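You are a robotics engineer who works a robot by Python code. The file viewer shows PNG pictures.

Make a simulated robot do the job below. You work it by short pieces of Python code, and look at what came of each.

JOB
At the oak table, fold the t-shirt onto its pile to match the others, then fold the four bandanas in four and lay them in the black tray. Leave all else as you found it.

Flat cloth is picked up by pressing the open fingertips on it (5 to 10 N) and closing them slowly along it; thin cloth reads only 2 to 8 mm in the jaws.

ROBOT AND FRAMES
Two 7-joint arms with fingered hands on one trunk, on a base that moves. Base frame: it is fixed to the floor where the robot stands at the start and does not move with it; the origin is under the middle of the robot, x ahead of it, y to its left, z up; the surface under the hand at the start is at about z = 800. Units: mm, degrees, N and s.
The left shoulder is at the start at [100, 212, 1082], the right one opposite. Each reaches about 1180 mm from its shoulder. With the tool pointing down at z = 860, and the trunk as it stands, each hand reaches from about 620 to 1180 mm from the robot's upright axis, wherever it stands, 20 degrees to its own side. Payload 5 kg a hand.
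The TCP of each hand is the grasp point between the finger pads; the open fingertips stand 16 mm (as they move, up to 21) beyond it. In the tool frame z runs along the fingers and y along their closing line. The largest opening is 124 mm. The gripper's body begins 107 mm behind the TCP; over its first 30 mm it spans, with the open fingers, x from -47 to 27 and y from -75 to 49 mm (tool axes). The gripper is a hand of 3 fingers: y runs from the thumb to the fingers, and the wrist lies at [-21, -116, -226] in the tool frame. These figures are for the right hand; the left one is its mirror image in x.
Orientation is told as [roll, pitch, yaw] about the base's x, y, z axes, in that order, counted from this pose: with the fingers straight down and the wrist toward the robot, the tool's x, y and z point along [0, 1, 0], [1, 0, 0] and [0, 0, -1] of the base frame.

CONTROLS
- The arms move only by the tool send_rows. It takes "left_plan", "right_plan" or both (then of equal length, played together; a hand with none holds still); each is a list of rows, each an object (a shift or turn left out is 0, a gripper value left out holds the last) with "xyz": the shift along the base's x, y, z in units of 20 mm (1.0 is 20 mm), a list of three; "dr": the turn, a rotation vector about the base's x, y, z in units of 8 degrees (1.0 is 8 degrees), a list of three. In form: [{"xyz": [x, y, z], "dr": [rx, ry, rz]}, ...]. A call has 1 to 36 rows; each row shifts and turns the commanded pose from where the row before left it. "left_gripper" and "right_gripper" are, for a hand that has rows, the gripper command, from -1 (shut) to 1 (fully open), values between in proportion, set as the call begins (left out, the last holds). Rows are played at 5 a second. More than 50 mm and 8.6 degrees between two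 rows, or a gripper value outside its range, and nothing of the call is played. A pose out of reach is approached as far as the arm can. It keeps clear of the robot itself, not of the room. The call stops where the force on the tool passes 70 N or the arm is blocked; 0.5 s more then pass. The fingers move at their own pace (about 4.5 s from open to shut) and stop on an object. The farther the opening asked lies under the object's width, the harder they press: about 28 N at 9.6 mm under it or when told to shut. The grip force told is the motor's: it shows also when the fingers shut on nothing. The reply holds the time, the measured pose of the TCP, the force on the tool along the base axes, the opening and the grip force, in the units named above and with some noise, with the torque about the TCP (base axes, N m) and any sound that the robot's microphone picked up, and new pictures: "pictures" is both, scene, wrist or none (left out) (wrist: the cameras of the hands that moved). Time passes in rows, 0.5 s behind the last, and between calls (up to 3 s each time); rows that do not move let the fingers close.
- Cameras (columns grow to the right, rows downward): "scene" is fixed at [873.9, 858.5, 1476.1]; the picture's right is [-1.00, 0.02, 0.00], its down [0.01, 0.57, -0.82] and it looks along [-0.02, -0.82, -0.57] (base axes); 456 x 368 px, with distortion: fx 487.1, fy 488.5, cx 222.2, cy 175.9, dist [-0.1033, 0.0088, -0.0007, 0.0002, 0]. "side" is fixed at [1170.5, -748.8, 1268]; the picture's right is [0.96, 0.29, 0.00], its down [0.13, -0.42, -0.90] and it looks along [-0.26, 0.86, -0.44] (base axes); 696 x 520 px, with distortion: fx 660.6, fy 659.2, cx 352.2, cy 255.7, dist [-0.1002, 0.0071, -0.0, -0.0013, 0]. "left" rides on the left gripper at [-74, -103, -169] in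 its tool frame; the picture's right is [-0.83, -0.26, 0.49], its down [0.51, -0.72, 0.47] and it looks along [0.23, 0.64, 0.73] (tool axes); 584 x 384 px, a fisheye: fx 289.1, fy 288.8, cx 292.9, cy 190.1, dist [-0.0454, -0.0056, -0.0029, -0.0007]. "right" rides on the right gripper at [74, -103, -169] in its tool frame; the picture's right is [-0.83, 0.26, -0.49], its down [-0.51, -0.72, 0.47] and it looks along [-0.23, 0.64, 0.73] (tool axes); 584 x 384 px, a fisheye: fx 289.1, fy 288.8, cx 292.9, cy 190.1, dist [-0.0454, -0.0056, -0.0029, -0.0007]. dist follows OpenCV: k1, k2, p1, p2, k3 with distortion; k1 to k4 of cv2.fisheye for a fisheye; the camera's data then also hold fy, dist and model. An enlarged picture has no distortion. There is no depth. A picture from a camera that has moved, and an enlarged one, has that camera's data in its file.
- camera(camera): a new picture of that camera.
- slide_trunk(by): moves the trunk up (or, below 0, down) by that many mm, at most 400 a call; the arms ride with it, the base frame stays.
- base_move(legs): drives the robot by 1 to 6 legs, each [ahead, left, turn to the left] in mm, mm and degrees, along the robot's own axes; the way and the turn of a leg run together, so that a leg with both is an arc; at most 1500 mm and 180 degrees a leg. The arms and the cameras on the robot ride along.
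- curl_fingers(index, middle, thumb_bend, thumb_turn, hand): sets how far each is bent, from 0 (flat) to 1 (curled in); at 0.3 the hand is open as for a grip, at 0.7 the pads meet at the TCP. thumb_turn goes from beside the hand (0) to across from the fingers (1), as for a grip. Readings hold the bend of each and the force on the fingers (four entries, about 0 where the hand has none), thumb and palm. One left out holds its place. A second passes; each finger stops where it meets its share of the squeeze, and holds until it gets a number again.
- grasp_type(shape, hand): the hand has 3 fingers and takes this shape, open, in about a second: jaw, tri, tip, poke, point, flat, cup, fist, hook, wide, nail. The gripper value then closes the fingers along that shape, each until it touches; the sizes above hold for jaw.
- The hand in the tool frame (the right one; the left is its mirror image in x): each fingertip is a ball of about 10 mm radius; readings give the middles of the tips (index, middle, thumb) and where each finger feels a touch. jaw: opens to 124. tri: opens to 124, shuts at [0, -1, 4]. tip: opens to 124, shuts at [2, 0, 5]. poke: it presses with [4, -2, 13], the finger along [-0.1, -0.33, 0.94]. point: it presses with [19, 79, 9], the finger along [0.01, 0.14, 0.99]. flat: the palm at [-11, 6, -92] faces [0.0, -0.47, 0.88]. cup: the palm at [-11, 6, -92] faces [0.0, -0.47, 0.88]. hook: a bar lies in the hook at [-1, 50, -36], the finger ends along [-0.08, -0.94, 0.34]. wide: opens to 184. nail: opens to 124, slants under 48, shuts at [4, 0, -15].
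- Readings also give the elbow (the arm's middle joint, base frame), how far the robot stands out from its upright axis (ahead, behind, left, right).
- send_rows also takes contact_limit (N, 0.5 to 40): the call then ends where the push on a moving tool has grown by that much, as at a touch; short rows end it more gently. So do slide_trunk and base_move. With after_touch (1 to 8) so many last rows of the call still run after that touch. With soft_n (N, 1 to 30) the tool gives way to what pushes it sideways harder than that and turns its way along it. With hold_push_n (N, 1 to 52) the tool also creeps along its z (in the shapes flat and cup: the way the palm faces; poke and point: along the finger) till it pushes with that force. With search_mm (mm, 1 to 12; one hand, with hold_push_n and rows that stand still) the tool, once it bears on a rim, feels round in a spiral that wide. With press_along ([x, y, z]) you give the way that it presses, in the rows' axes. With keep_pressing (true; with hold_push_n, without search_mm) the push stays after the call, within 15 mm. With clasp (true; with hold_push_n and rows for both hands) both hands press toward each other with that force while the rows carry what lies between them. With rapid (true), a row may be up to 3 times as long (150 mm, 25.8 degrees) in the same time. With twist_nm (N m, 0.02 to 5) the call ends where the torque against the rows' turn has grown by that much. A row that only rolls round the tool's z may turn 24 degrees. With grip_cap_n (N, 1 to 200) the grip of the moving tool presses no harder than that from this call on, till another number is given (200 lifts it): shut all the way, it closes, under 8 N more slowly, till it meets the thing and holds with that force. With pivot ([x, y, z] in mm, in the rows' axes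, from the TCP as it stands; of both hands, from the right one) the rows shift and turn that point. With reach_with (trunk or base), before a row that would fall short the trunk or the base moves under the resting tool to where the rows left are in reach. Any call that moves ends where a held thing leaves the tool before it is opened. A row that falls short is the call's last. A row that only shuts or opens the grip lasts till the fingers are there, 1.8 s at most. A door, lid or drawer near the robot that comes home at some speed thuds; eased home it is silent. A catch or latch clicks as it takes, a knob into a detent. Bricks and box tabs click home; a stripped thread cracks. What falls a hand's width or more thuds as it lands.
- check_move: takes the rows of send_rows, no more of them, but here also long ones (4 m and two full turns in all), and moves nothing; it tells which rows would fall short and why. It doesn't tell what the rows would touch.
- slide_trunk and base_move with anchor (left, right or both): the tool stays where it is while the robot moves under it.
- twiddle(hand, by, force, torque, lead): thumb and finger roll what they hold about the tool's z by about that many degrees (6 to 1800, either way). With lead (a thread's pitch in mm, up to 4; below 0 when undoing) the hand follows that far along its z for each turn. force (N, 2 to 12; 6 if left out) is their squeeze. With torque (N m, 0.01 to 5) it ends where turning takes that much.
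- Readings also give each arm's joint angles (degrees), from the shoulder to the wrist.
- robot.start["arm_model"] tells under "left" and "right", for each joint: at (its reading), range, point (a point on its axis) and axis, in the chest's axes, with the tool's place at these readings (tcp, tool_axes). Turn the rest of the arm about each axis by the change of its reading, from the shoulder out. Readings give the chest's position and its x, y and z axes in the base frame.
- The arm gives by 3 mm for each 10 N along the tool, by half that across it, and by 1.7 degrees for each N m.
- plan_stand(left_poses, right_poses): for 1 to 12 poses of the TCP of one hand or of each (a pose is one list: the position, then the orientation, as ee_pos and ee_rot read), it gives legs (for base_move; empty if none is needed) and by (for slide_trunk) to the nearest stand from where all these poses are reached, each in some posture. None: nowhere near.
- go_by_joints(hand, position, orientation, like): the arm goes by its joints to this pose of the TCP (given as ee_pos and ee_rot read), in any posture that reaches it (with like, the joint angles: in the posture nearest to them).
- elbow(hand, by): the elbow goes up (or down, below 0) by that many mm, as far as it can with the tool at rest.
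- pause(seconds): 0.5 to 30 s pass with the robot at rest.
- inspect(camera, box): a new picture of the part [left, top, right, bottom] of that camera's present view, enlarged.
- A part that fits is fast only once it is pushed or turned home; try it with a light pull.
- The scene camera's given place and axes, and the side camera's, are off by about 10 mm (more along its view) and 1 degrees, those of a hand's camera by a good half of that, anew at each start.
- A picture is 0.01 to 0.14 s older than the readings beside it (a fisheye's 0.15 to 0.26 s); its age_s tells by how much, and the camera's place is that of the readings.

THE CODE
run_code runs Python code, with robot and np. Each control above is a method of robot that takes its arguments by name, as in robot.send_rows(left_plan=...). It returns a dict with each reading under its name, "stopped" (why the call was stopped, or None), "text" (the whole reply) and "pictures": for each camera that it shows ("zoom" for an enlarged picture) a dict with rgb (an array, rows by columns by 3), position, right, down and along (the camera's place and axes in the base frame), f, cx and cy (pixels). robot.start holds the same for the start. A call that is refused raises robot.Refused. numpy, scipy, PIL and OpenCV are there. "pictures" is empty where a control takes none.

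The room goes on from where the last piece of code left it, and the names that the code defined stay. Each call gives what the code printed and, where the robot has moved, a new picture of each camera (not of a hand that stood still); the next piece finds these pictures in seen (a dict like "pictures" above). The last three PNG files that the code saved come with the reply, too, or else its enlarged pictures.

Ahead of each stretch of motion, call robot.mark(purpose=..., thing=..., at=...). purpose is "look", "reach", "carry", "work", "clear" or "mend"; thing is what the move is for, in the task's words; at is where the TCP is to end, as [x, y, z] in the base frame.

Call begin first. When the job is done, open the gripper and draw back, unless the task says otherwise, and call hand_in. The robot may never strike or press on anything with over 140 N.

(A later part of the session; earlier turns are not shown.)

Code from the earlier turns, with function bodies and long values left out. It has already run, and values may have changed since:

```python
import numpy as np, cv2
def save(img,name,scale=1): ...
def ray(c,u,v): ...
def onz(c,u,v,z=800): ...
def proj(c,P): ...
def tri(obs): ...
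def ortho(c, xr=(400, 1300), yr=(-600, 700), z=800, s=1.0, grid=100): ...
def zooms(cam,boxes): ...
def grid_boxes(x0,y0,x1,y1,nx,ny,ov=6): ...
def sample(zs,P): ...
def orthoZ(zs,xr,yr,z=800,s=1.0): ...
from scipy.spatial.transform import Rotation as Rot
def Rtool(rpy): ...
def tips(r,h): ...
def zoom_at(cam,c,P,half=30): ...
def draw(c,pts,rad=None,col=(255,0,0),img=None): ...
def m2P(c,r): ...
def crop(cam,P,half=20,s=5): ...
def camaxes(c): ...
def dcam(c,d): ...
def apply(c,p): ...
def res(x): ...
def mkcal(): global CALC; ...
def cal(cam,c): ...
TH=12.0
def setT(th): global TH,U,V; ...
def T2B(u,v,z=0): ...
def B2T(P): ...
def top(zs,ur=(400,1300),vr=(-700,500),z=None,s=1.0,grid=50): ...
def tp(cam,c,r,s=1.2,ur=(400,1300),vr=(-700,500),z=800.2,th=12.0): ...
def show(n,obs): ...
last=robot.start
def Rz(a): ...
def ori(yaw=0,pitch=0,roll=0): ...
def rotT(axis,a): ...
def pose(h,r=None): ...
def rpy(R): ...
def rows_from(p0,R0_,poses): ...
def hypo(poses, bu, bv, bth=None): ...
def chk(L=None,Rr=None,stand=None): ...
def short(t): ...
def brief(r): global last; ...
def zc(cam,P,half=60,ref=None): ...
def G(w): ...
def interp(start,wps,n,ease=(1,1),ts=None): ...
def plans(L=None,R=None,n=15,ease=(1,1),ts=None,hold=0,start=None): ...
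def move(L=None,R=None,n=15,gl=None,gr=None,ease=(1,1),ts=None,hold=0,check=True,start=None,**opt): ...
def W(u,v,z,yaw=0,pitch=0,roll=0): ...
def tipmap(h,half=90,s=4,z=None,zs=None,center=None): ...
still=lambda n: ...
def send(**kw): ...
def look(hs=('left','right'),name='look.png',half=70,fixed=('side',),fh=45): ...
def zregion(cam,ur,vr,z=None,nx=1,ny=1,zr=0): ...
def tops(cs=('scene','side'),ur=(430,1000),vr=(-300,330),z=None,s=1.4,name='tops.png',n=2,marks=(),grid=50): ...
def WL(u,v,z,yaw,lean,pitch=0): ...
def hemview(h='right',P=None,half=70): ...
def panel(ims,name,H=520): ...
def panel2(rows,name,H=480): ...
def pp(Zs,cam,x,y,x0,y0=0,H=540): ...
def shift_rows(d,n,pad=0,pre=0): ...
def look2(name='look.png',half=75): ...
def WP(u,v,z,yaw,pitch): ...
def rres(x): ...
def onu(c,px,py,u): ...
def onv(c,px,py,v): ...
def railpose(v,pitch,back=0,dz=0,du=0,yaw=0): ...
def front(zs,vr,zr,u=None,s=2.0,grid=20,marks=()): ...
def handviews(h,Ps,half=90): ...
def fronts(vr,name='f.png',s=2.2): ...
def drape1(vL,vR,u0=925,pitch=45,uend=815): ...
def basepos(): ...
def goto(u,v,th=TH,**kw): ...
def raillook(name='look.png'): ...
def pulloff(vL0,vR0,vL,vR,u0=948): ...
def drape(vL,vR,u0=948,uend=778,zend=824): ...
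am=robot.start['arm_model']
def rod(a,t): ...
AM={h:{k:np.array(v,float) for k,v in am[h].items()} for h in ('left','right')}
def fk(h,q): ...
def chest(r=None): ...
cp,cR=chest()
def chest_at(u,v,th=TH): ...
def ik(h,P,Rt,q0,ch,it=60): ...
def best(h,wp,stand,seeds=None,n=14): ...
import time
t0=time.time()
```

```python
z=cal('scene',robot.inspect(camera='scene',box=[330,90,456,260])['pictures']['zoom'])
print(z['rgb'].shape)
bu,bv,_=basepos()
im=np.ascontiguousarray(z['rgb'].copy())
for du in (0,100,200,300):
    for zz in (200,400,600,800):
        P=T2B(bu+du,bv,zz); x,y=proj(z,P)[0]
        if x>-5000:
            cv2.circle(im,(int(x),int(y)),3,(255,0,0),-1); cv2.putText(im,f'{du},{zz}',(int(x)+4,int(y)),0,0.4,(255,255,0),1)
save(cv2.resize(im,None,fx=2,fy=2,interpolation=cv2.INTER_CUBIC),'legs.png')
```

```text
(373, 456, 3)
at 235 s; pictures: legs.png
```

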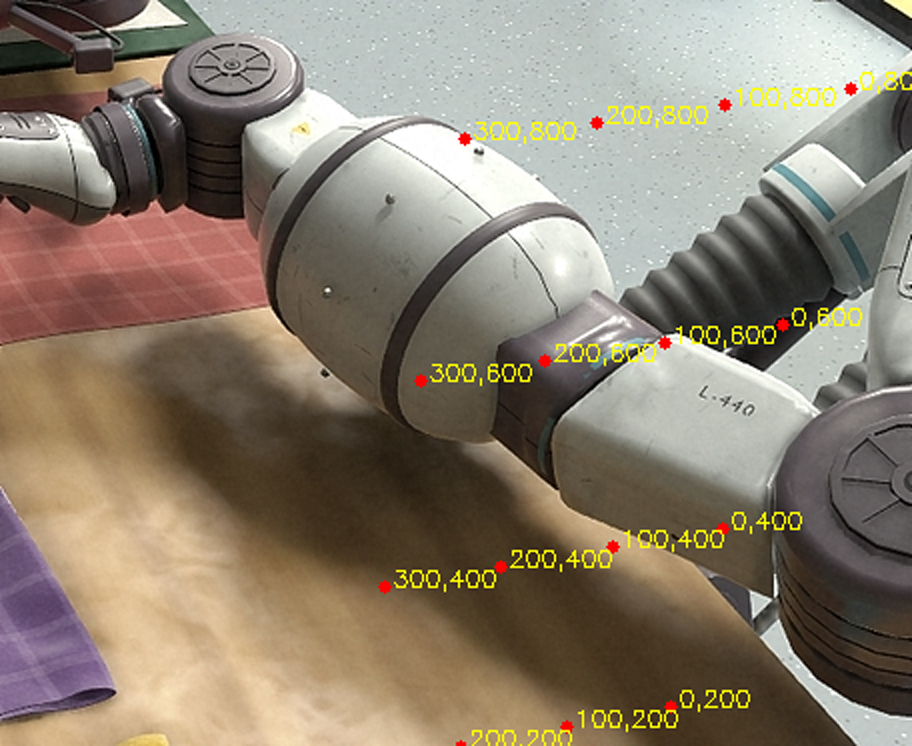

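```python
def tab(stands,poses):
    for stand in stands:
        s=f'{stand}: '
        for name,h,wp in poses:
            b=best(h,wp,stand,n=6); s+=f' {name}{h[0].upper()}:'+('--' if b is None else f'{b[0]:.0f}')
        print(s)
P=[]
for name,v,un,uf in (('blue',-492,815,918),('purp',-173,780,888),('yel',131,763,872)):
    P+=[(name,'left',W(uf,v,820,-90)),(name,'right',W(un,v,815,90))]
P+=[('B0','left',WL(1125,-435,945,-90,20)),('B0','right',WL(1020,-435,945,90,20)),('B1','left',WL(1125,-300,830,-90,35)),('B1','right',WL(1020,-300,830,90,35)),
    ('A0','left',WL(1125,-105,945,-90,-20)),('A0','right',WL(1020,-105,945,90,-20)),('A1','left',WL(1125,-240,830,-90,-35)),('A1','right',WL(1020,-240,830,90,-35))]
tab([(48,-497),(130,-330),(145,-330),(145,-300),(160,-300),(145,-250),(145,-200),(145,-150)],P)
print('red')
P=[('pin','left',W(631,-358,820,0)),('pin','right',W(631,-608,815,0)),('pin-10','left',W(631,-358,820,0,-10)),('pin-10','right',W(631,-608,815,0,-10)),('dr','left',W(800,-358,830,0,43)),('dr','right',W(800,-608,825,0,43))]
tab([(48,-497),(20,-485),(0,-485),(-30,-485),(0,-330),(-30,-330)],P)
```

```text
(48, -497):  blueL:48 blueR:50 purpL:38 purpR:26 yelL:13 yelR:-- B0L:-- B0R:-- B1L:-- B1R:-- A0L:-- A0R:-- A1L:-- A1R:--
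(130, -330):  blueL:40 blueR:38 purpL:48 purpR:41 yelL:35 yelR:12 B0L:-- B0R:27 B1L:-- B1R:27 A0L:-- A0R:31 A1L:-- A1R:38
(145, -330):  blueL:42 blueR:36 purpL:48 purpR:38 yelL:35 yelR:13 B0L:24 B0R:28 B1L:23 B1R:27 A0L:21 A0R:33 A1L:21 A1R:38
(145, -300):  blueL:38 blueR:37 purpL:48 purpR:36 yelL:37 yelR:16 B0L:19 B0R:27 B1L:23 B1R:27 A0L:22 A0R:36 A1L:12 A1R:37
(160, -300):  blueL:39 blueR:34 purpL:45 purpR:34 yelL:38 yelR:17 B0L:28 B0R:28 B1L:33 B1R:27 A0L:23 A0R:37 A1L:26 A1R:37
(145, -250):  blueL:33 blueR:38 purpL:48 purpR:34 yelL:41 yelR:23 B0L:-- B0R:26 B1L:23 B1R:27 A0L:22 A0R:41 A1L:-- A1R:34
(145, -200):  blueL:27 blueR:41 purpL:48 purpR:32 yelL:43 yelR:29 B0L:-- B0R:25 B1L:19 B1R:28 A0L:23 A0R:43 A1L:-- A1R:31
(145, -150):  blueL:20 blueR:43 purpL:49 purpR:30 yelL:45 yelR:35 B0L:-- B0R:24 B1L:7 B1R:28 A0L:17 A0R:46 A1L:-- A1R:38
red
(48, -497):  pinL:3 pinR:3 pin-10L:8 pin-10R:9 drL:14 drR:14
(20, -485):  pinL:7 pinR:7 pin-10L:12 pin-10R:12 drL:17 drR:18
(0, -485):  pinL:10 pinR:10 pin-10L:15 pin-10R:15 drL:20 drR:21
(-30, -485):  pinL:14 pinR:14 pin-10L:19 pin-10R:20 drL:24 drR:25
(0, -330):  pinL:17 pinR:10 pin-10L:18 pin-10R:16 drL:27 drR:21
(-30, -330):  pinL:20 pinR:14 pin-10L:20 pin-10R:20 drL:31 drR:25
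at 235 s; pictures: none, as the robot has not moved
```

```python
P=[]
for nm,u,z,p in (('pin0',631,815,0),('pin-10',631,815,-10),('up',600,980,-20),('td',520,945,-30),('td',540,945,-25),('end',680,828,-35),('end',680,828,-25)):
    P+=[(f'{nm}({p})','left',W(u,-358,z+5,0,p)),('','right',W(u,-608,z,0,p))]
tab([(47.8,-497.3,13.9)],P)
P=[]
for nm,u,z,p in (('td',785,945,40),('end',650,826,40),('end',650,826,30),('end',650,826,20)):
    P+=[(f'{nm}({p})','left',W(u,-358,z+5,0,p)),('','right',W(u,-608,z,0,p))]
tab([(47.8,-497.3,13.9),(0,-485),(-30,-485),(-60,-485)],P)
P=[]
for un,uf in ((560,665),(645,755)):
    P+=[(f'f2 {un}','left',W(uf,-483,820,-90)),('','right',W(un,-483,815,90))]
tab([(47.8,-497.3,13.9),(-30,-485),(160,-310)],P)
```

```text
(47.8, -497.3, 13.9):  pin0(0)L:3 R:3 pin-10(-10)L:9 R:8 up(-20)L:14 R:13 td(-30)L:8 R:7 td(-25)L:7 R:7 end(-35)L:19 R:19 end(-25)L:23 R:22
(47.8, -497.3, 13.9):  td(40)L:8 R:8 end(40)L:-- R:-- end(30)L:-- R:-- end(20)L:-- R:--
(0, -485):  td(40)L:15 R:15 end(40)L:1 R:1 end(30)L:1 R:2 end(20)L:4 R:4
(-30, -485):  td(40)L:19 R:19 end(40)L:4 R:5 end(30)L:5 R:5 end(20)L:8 R:8
(-60, -485):  td(40)L:23 R:23 end(40)L:8 R:9 end(30)L:9 R:9 end(20)L:12 R:12
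(47.8, -497.3, 13.9):  f2 560L:28 R:13 f2 645L:43 R:25
(-30, -485):  f2 560L:40 R:24 f2 645L:49 R:37
(160, -310):  f2 560L:22 R:-- f2 645L:34 R:9
at 235 s; pictures: none, as the robot has not moved
```

```python
def tipcheck(name='look.png',cams=('scene','side'),hs=('left','right')):
    rows=[]
    for cam in cams:
        row=[]
        for h in hs:
            try:
                z=zc(cam,pose(h)[0],25 if cam=='scene' else 50); row.append(draw(z,tips(last,h),10))
            except Exception as e: print(cam,h,e)
        rows.append(row)
    panel2(rows,name,H=520)
tipcheck()
```

```text
at 235 s; pictures: look.png
```

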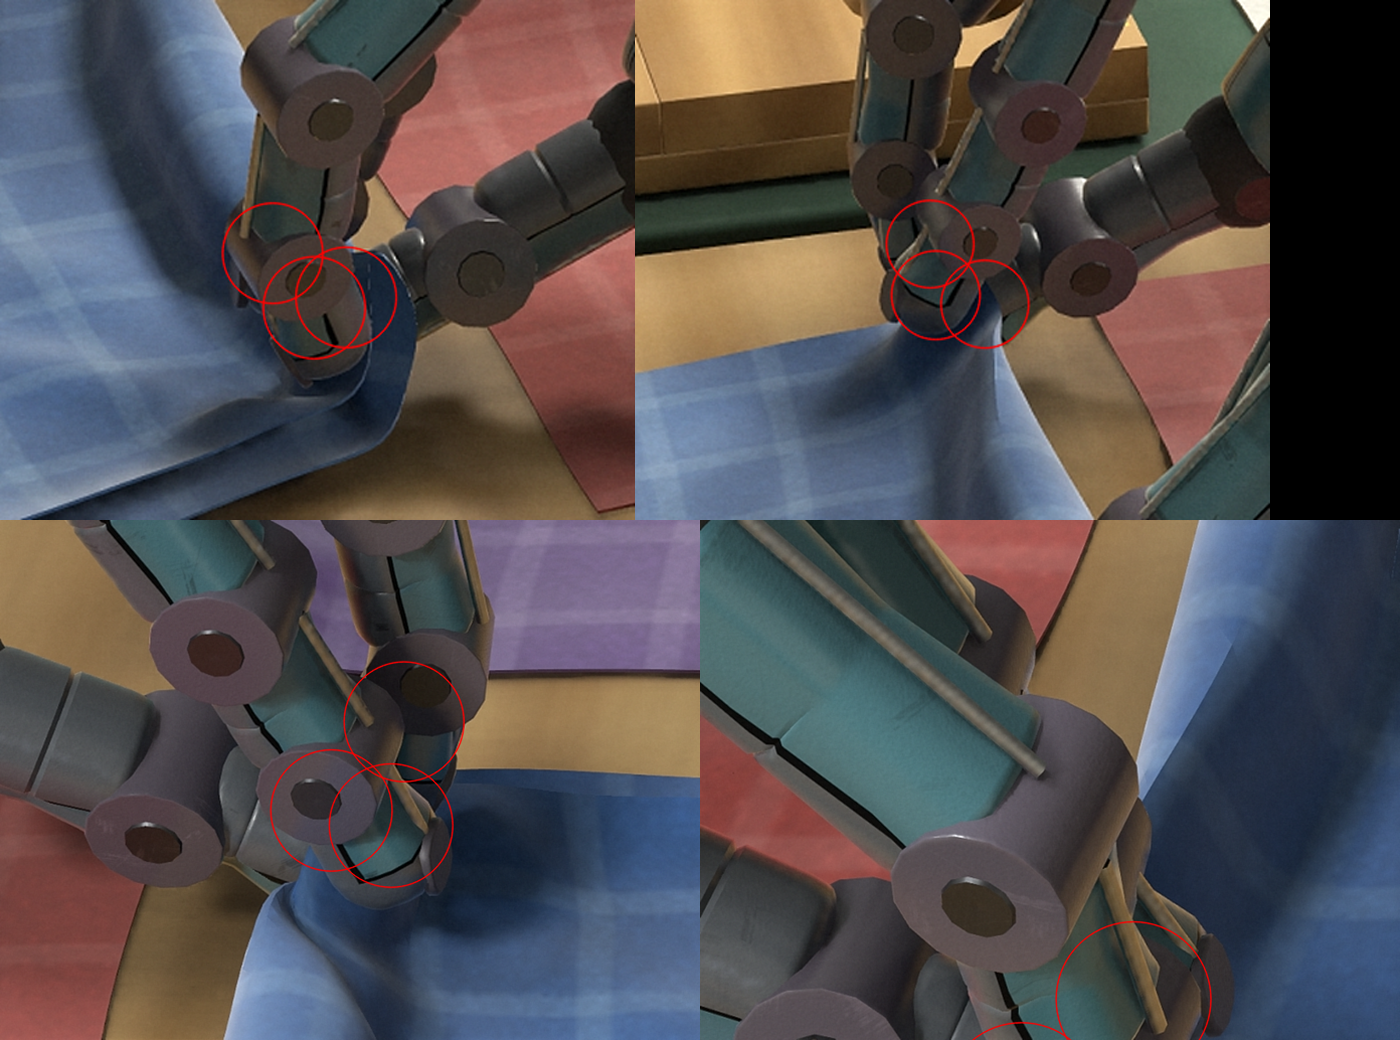

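```python
L=[WP(821,-385.5,832,0,43),WP(799,-385,860,0,40),W(725,-374,895,0,18),W(645,-362,875,0,2),W(627,-360,838,0,0)]
R=[WP(821,-599.5,827,0,43),WP(799,-600,855,0,40),W(728,-602,890,0,18),W(652,-605,868,0,2),W(635,-606,830,0,0)]
kw=plans(L,R,22,(0,1),[0.19,0.40,0.62,0.84,1.0])
print(short(robot.check_move(**kw)['text']))
L2=L+[W(627,-360,816,0,0)]; R2=R+[W(635,-606,808,0,0)]
print(short(robot.check_move(**plans(L2,R2,26,(0,1)))['text']))
```

```text
every row is in reach
every row is in reach
at 235 s; pictures: scene, side
```

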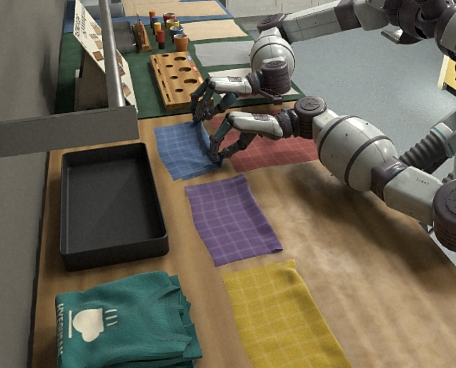

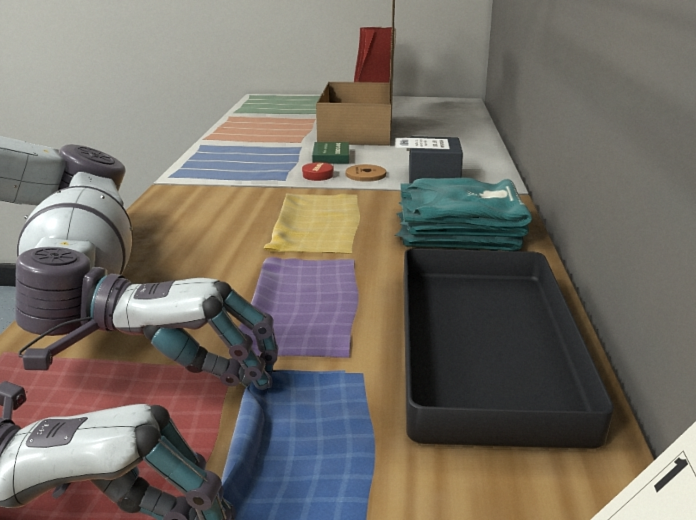

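```python
robot.mark(purpose='clear',thing='blue bandana',at=[float(a) for a in L[1][0]])
ps={h:interp(pose(h),w,22,(0,1),[0.19,0.40,0.62,0.84,1.0]) for h,w in (('left',L),('right',R))}
r=move(L=L,R=R,n=22,ts=[0.19,0.40,0.62,0.84,1.0],ease=(0,1),gl=41,gr=41)
if r:
    a=tipmap('left',half=170,s=2.2,center=(630,-400,0)); b=tipmap('right',half=170,s=2.2,center=(635,-560,0))
    save(np.hstack([a,b]),'tm.png')
    tops(ur=(760,1000),vr=(-680,-320),s=2,n=1)
```

```text
>> ["left joints allow a turn about the tool's z of: [250.0, -80.0]", "right joints allow a turn about the tool's z of: [80.0, -260.0]"]
t=239.7 stopped=None base=[157.6, -474.2, 13.9] chest=[237.0, -452.9, 1099.1]
 left: T=[627.1, -359.9, 837.5] rpyT=[0.1, 0.0, 0.2] F=[-0.3, -0.4, -0.1] w=42.2 grip=0.1 ff=[0.0, 0.0, 0.0, 0.0, 0.0, 0.0] elbowT=[425.0, 80.0, 951.0] q=[97.8, 52.2, -63.2, 141.4, 44.9, -98.4, 75.4]
    tips=[[-7.6, 31.9, 5.0], [14.8, 30.4, 5.1], [-0.1, -31.9, 3.3]] tipsT=[[659.0, -367.4, 832.5], [657.4, -345.0, 832.4], [595.2, -360.1, 834.2]]
 right: T=[635.4, -605.7, 829.9] rpyT=[0.0, 0.0, 0.4] F=[0.2, -0.4, 0.0] w=42.5 grip=0.2 ff=[0.1, 0.0, 0.0, 0.0, 0.0, 0.1] elbowT=[452.0, -1053.0, 953.0] q=[99.2, 51.2, -66.1, 140.6, 43.8, -98.4, 77.7]
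    tips=[[8.6, 30.4, 5.1], [-15.1, 30.6, 5.3], [-0.2, -31.7, 4.4]] tipsT=[[665.7, -596.9, 824.8], [666.1, -620.6, 824.6], [603.7, -606.2, 825.5]]
at 240 s; pictures: scene, right, left, side, tm.png, tops.png
```

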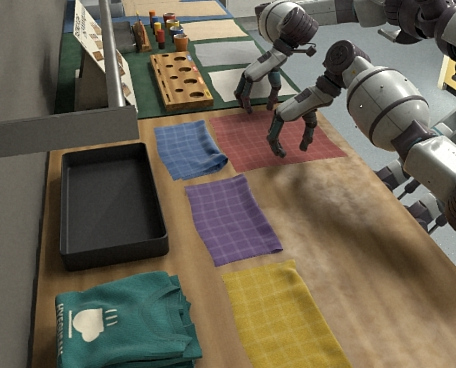

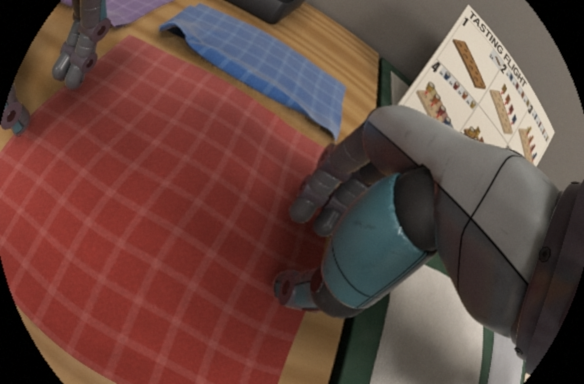

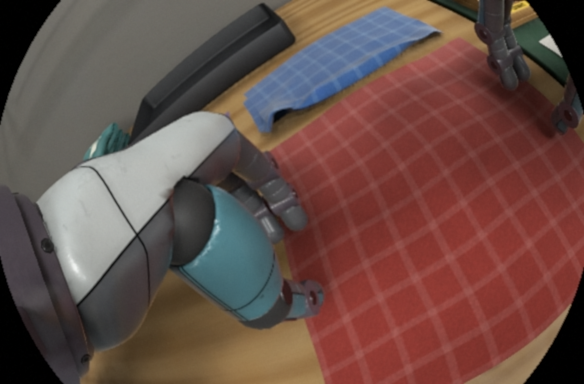

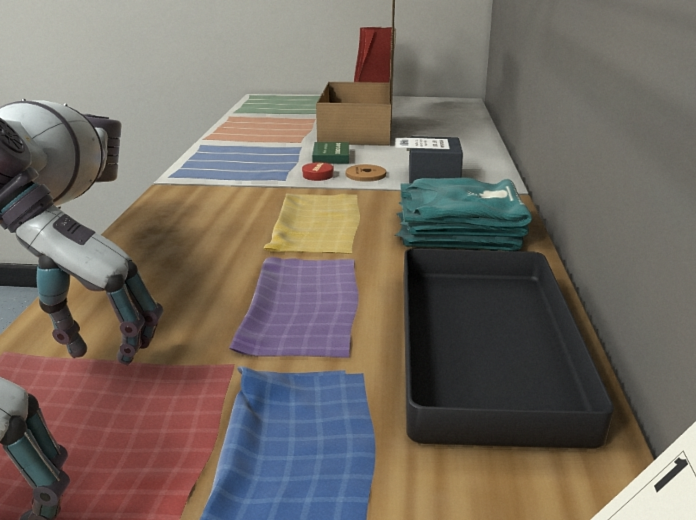

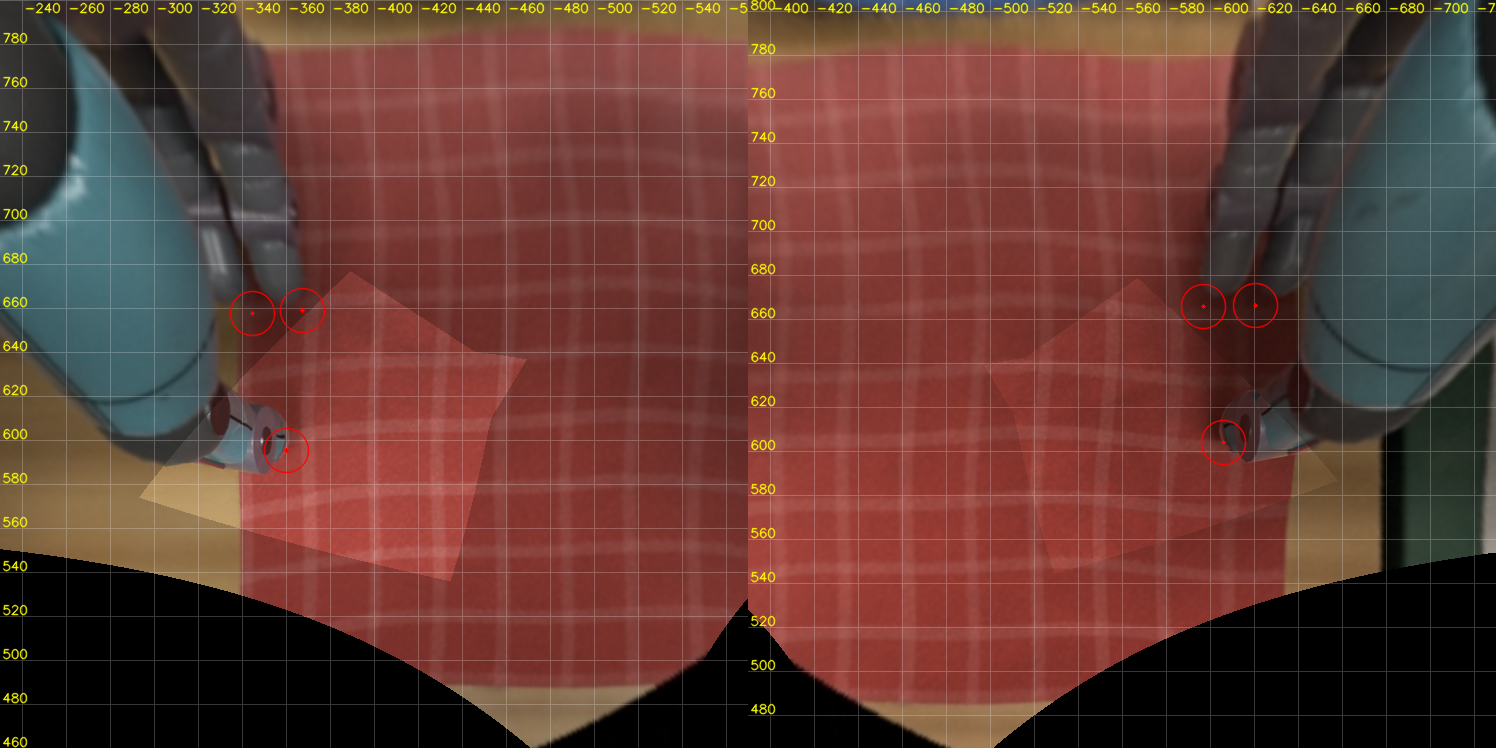

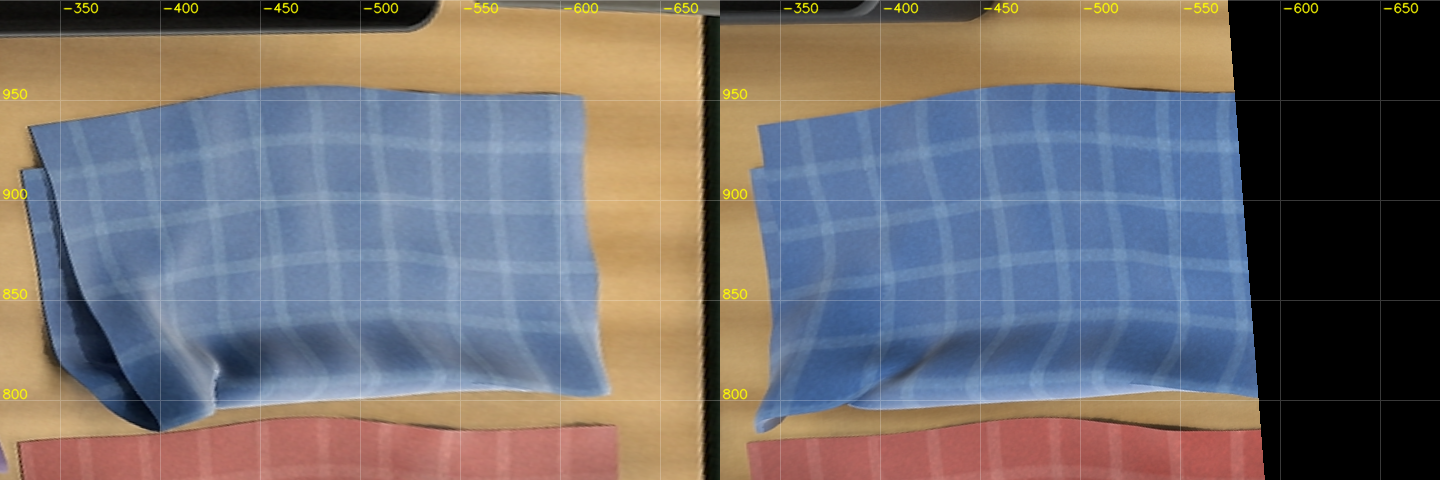

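```python
robot.mark(purpose='reach',thing='red bandana',at=[float(a) for a in T2B(629,-362,822)])
r=send(left_plan=shift_rows((2,-2.5,-12),3,pad=4),right_plan=shift_rows((0,-1,-12),3,pad=4),hold_push_n=7)
```

```text
t=241.5 stopped=None base=[157.6, -474.1, 13.9] chest=[236.2, -453.1, 1099.2]
 left: T=[628.4, -362.3, 819.1] rpyT=[0.0, 0.0, 0.3] F=[-0.4, 0.0, 6.0] w=41.9 grip=0.0 ff=[0.7, 0.1, 0.0, 0.0, 2.9, 0.0] elbowT=[421.0, 79.0, 940.0] q=[95.9, 52.0, -64.3, 140.8, 42.3, -97.3, 75.4]
    tips=[[-8.4, 30.3, 5.6], [14.8, 30.4, 5.1], [0.4, -30.9, 3.5]] tipsT=[[658.7, -370.6, 813.5], [658.7, -347.4, 814.0], [597.5, -362.1, 815.6]]
 right: T=[635.1, -606.3, 813.2] rpyT=[0.1, 0.2, 0.4] F=[-0.7, 0.3, 6.4] w=42.8 grip=0.0 ff=[0.0, 0.0, 0.0, 0.1, 5.5, 0.0] elbowT=[446.0, -1055.0, 944.0] q=[97.4, 51.5, -66.8, 140.2, 41.8, -97.2, 77.6]
    tips=[[8.6, 30.4, 5.1], [-14.8, 30.0, 4.8], [-0.1, -30.3, 3.1]] tipsT=[[665.4, -597.5, 808.0], [665.2, -620.9, 808.3], [604.8, -606.6, 810.2]]
at 242 s; pictures: scene, right, left, side
```

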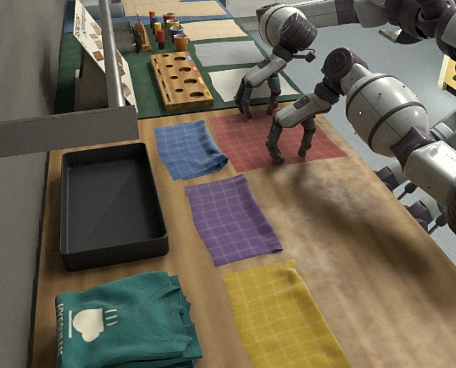

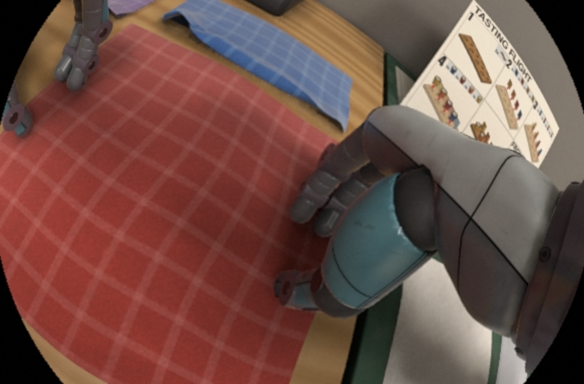

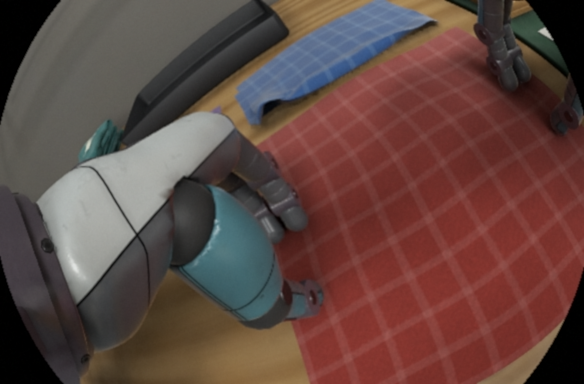

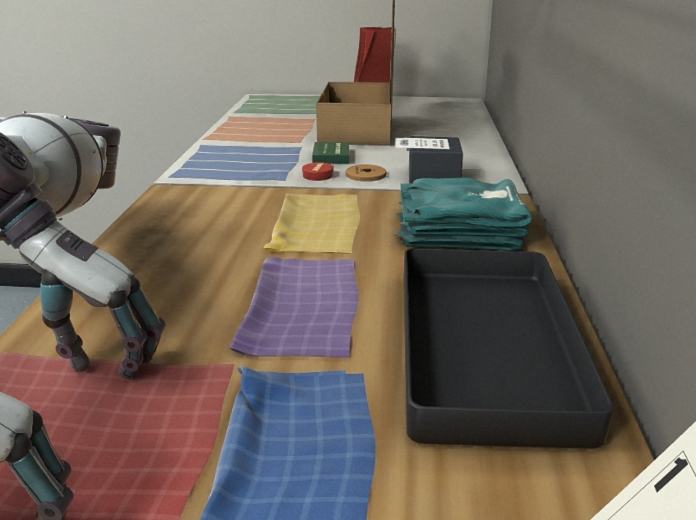

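```python
def tilt_rows(axisT,deg,n):
    a=T2B(*axisT); rows=still(n); rows[0]={'xyz':[0,0,0],'dr':[float(x) for x in a*deg/8]}; return rows
r=send(left_plan=tilt_rows((0,1,0),0.5,11),right_plan=tilt_rows((0,1,0),1.0,11),left_gripper=-1,right_gripper=-1,hold_push_n=7)
look2()
```

```text
t=244.2 stopped=None base=[157.6, -474.1, 13.9] chest=[236.2, -453.0, 1099.2]
 left: T=[628.4, -362.6, 819.0] rpyT=[0.0, 0.5, 0.2] F=[-0.3, -1.0, 7.0] w=0.0 grip=27.6 ff=[0.0, 0.0, 0.1, 0.0, 0.1, 0.1] elbowT=[422.0, 78.0, 939.0] q=[96.0, 51.8, -64.1, 140.5, 42.8, -97.4, 75.2]
    tips=[[-9.4, 3.0, 5.7], [16.1, -2.0, 3.0], [1.7, -6.0, 3.1]] tipsT=[[631.4, -372.0, 813.3], [626.3, -346.6, 816.0], [622.4, -361.0, 816.0]]
 right: T=[635.0, -605.4, 814.6] rpyT=[0.0, 1.0, 0.4] F=[-0.5, 1.0, 7.2] w=0.0 grip=27.7 ff=[0.0, 0.0, 0.0, 0.1, 0.1, 0.0] elbowT=[448.0, -1054.0, 945.0] q=[97.6, 51.2, -66.5, 139.8, 42.9, -97.6, 77.3]
    tips=[[6.2, 6.8, 5.7], [-17.3, 0.4, 3.7], [-0.5, -8.2, 4.3]] tipsT=[[641.6, -599.2, 808.8], [635.4, -622.7, 810.9], [626.7, -606.0, 810.4]]
at 245 s; pictures: scene, right, left, side, look.png
```

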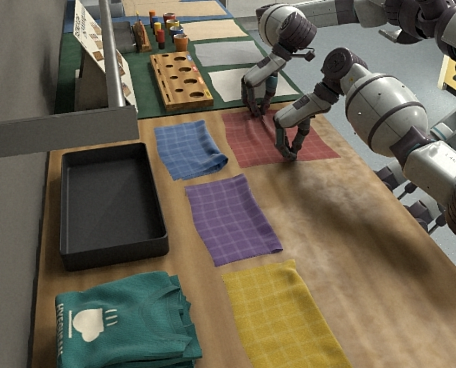

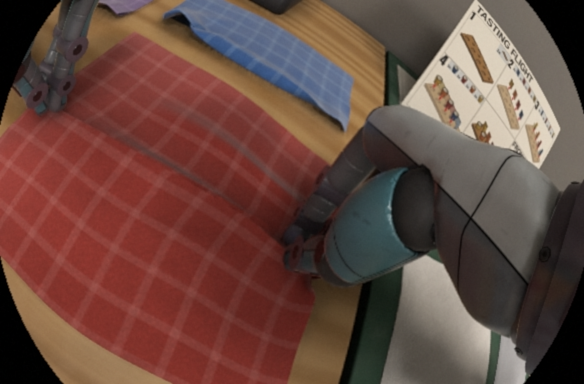

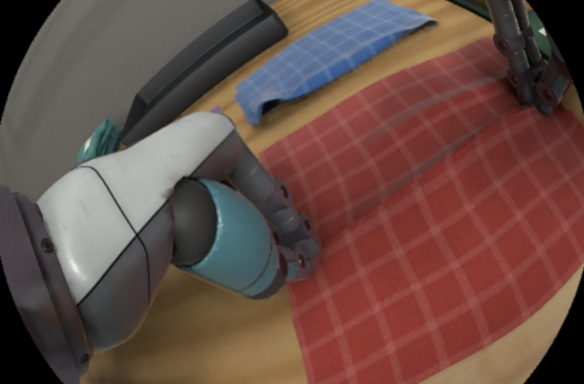

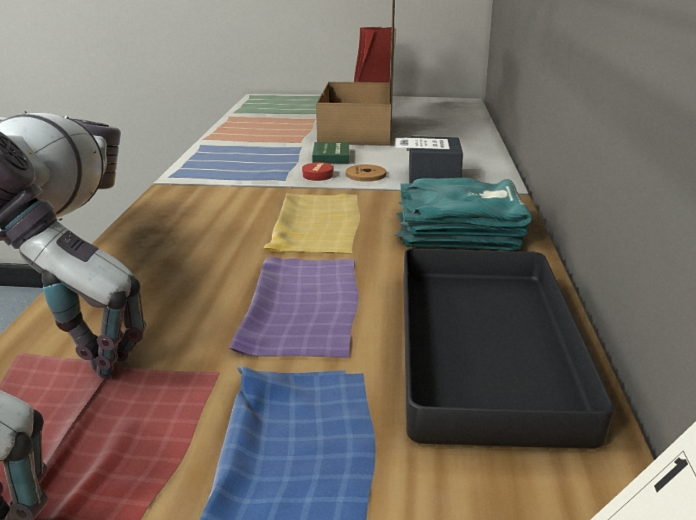

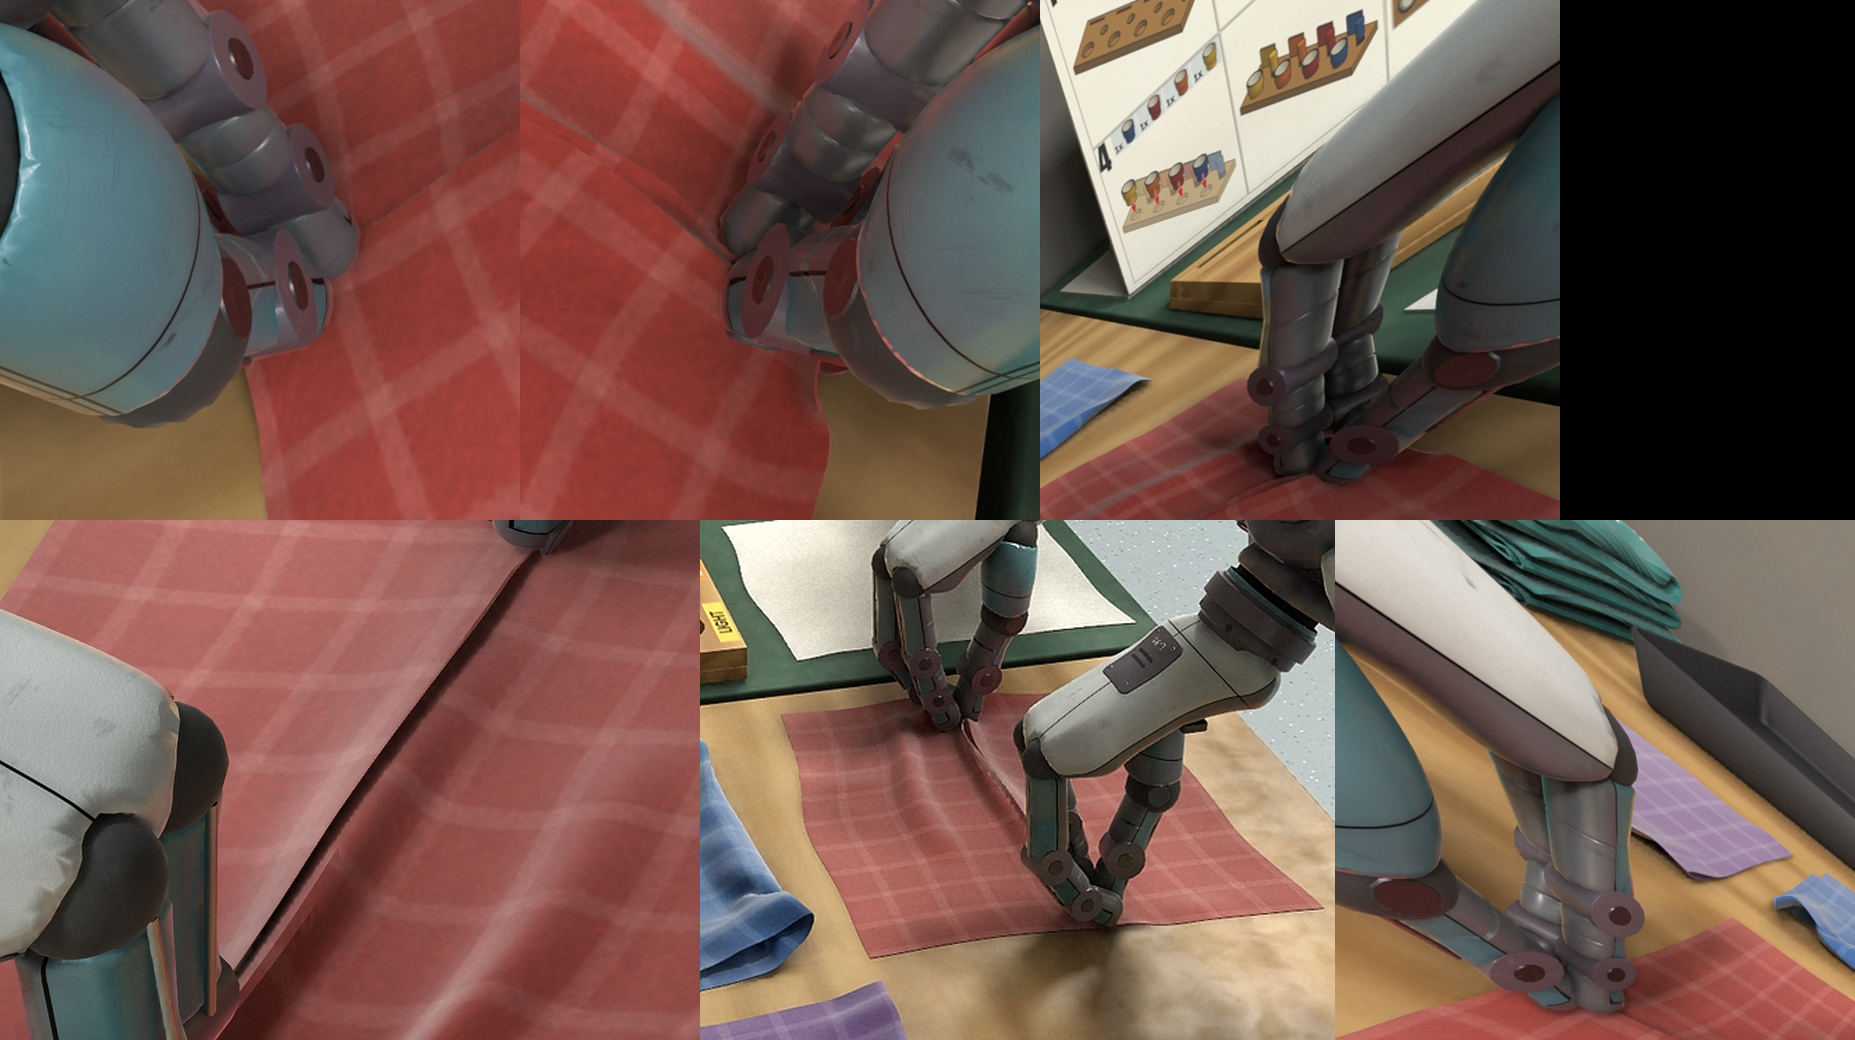

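```python
L=[W(628,-363,870,0,0),W(620,-363,940,0,-8),W(575,-363,990,0,-22),W(528,-363,992,0,-30)]
R=[W(634,-605,865,0,0),W(623,-605,935,0,-8),W(575,-605,985,0,-22),W(528,-605,987,0,-30)]
robot.mark(purpose='work',thing='red bandana',at=[float(a) for a in L[-1][0]])
r=move(L=L,R=R,n=17)
def hanglook(name='look.png',dz=-70):
    m=(pose('left')[0]+pose('right')[0])/2+np.array([0,0,dz])
    row=[]
    for cam,half in (('left',170),('right',170),('scene',60),('side',110)):
        try: row.append(zc(cam,m,half)['rgb'])
        except Exception as e: print(cam,e)
    panel2([row[:2],row[2:]],name,H=560)
if r: hanglook()
```

```text
>> ["left joints allow a turn about the tool's z of: [230.0, -110.0]", "right joints allow a turn about the tool's z of: [110.0, -230.0]"]
t=248.5 stopped=None base=[157.6, -474.1, 13.9] chest=[236.8, -453.1, 1099.4]
 left: T=[528.2, -362.4, 989.2] rpyT=[0.2, 29.8, 0.2] F=[0.4, -0.1, -0.7] w=0.0 grip=2.7 ff=[0.2, 0.0, 0.1, 0.0, 0.1, 0.0] elbowT=[455.0, 79.0, 1131.0] q=[131.9, 52.1, -72.7, 133.5, 100.7, -102.3, 81.7]
    tips=[[-8.8, 5.7, 5.4], [15.8, 5.2, 5.5], [1.6, -8.4, 3.5]] tipsT=[[530.5, -371.1, 981.7], [530.0, -346.5, 981.9], [519.2, -360.8, 990.3]]
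 right: T=[527.4, -606.5, 984.7] rpyT=[-0.5, 29.9, -0.3] F=[0.2, -0.5, -0.4] w=0.0 grip=28.0 ff=[0.0, 0.0, 0.1, 0.1, 0.0, 0.1] elbowT=[477.0, -1053.0, 1136.0] q=[132.9, 51.4, -74.3, 134.2, 100.8, -101.7, 84.8]
    tips=[[6.8, 6.8, 5.4], [-15.9, -0.7, 2.5], [0.1, -6.8, 3.9]] tipsT=[[530.6, -599.7, 976.6], [525.6, -622.4, 983.0], [519.6, -606.3, 984.7]]
at 249 s; pictures: scene, right, left, side, look.png
```

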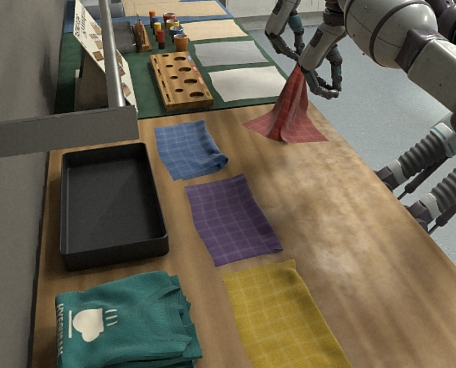

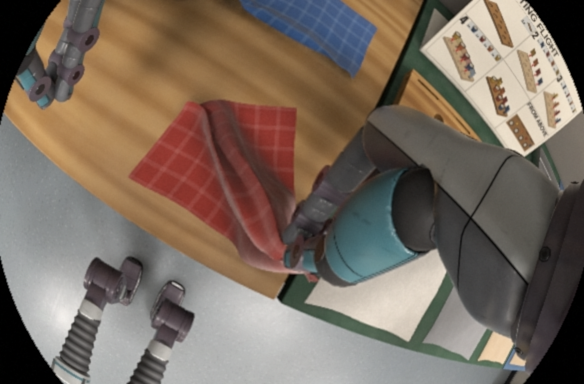

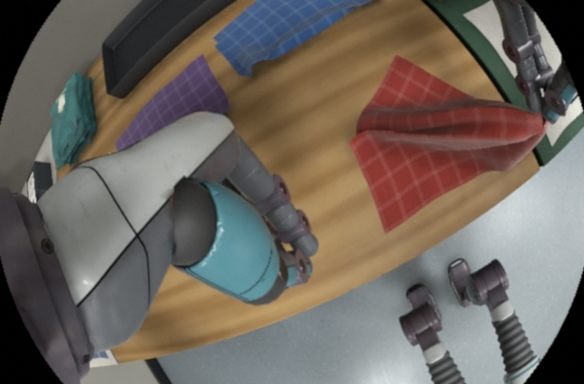

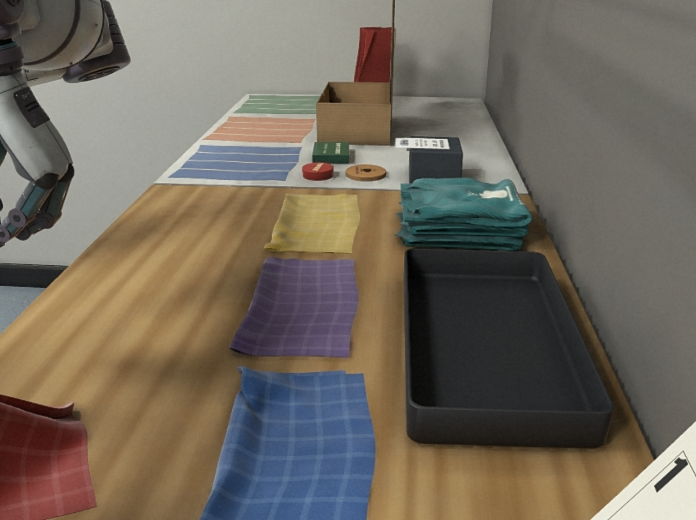

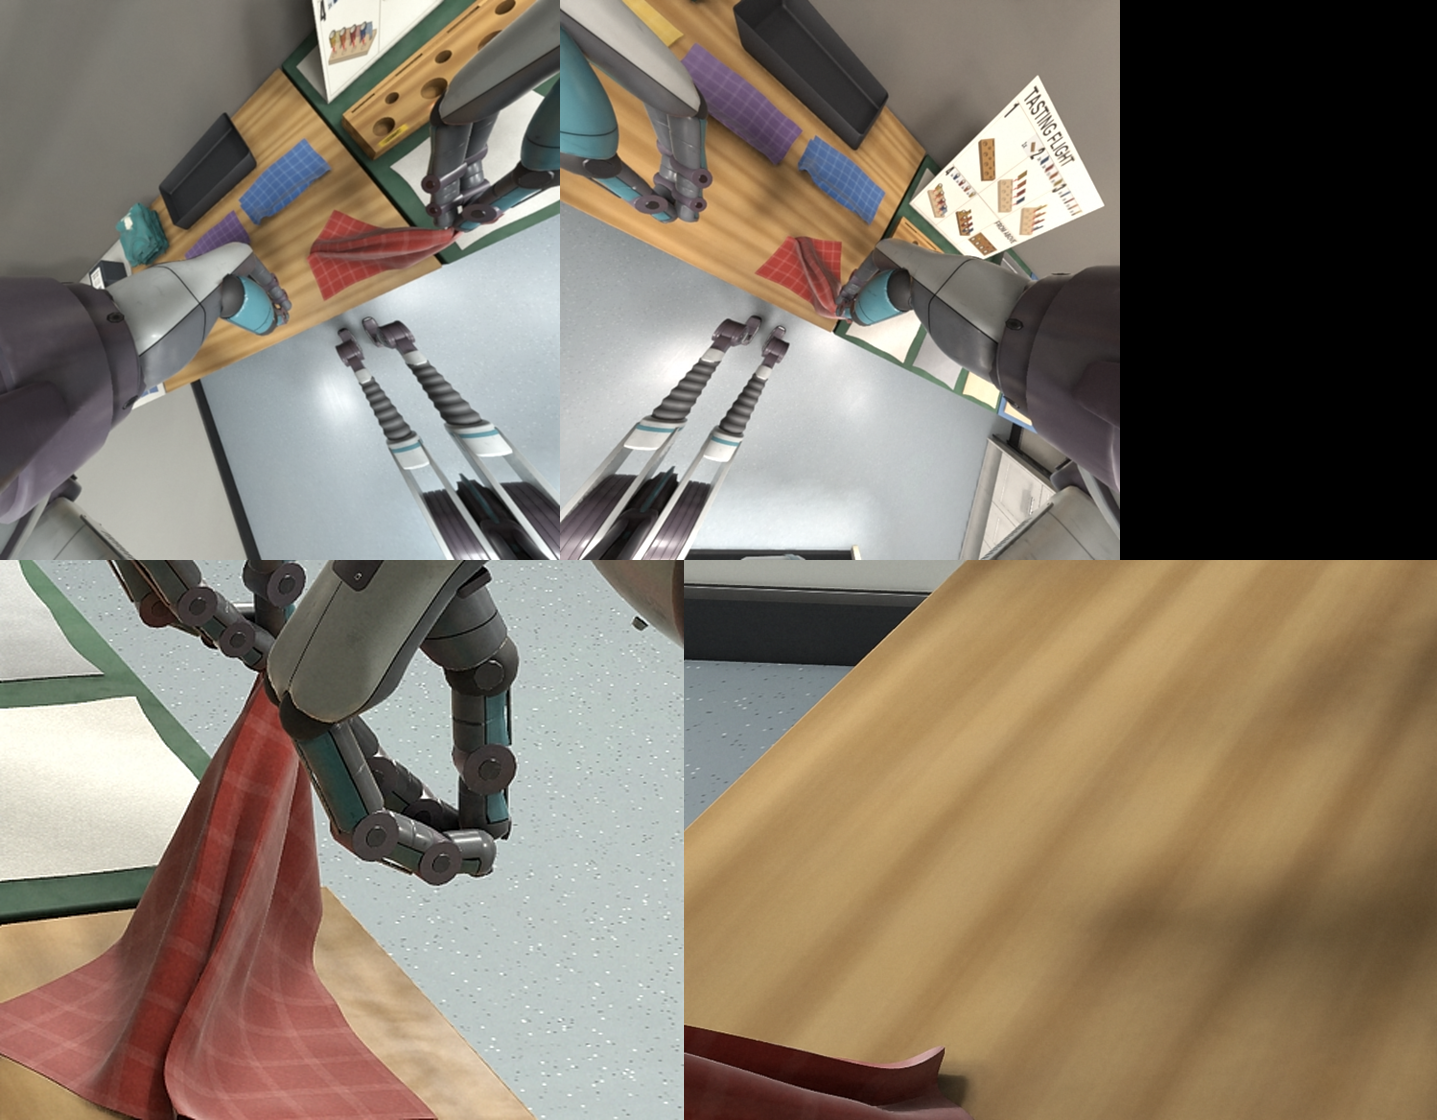

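```python
P=T2B(595,-475,808)
zl=zc('left',P,75); zr=zc('right',P,75); zs=zc('scene',P,32); zd=zc('side',T2B(610,-470,808),50)
panel2([[zl['rgb'],zr['rgb']],[zs['rgb'],zd['rgb']]],'look.png',H=640)
tops(cs=('left','right','scene'),ur=(440,760),vr=(-690,-390),s=2,n=2,grid=20)
```

```text
at 249 s; pictures: look.png, tops.png
```

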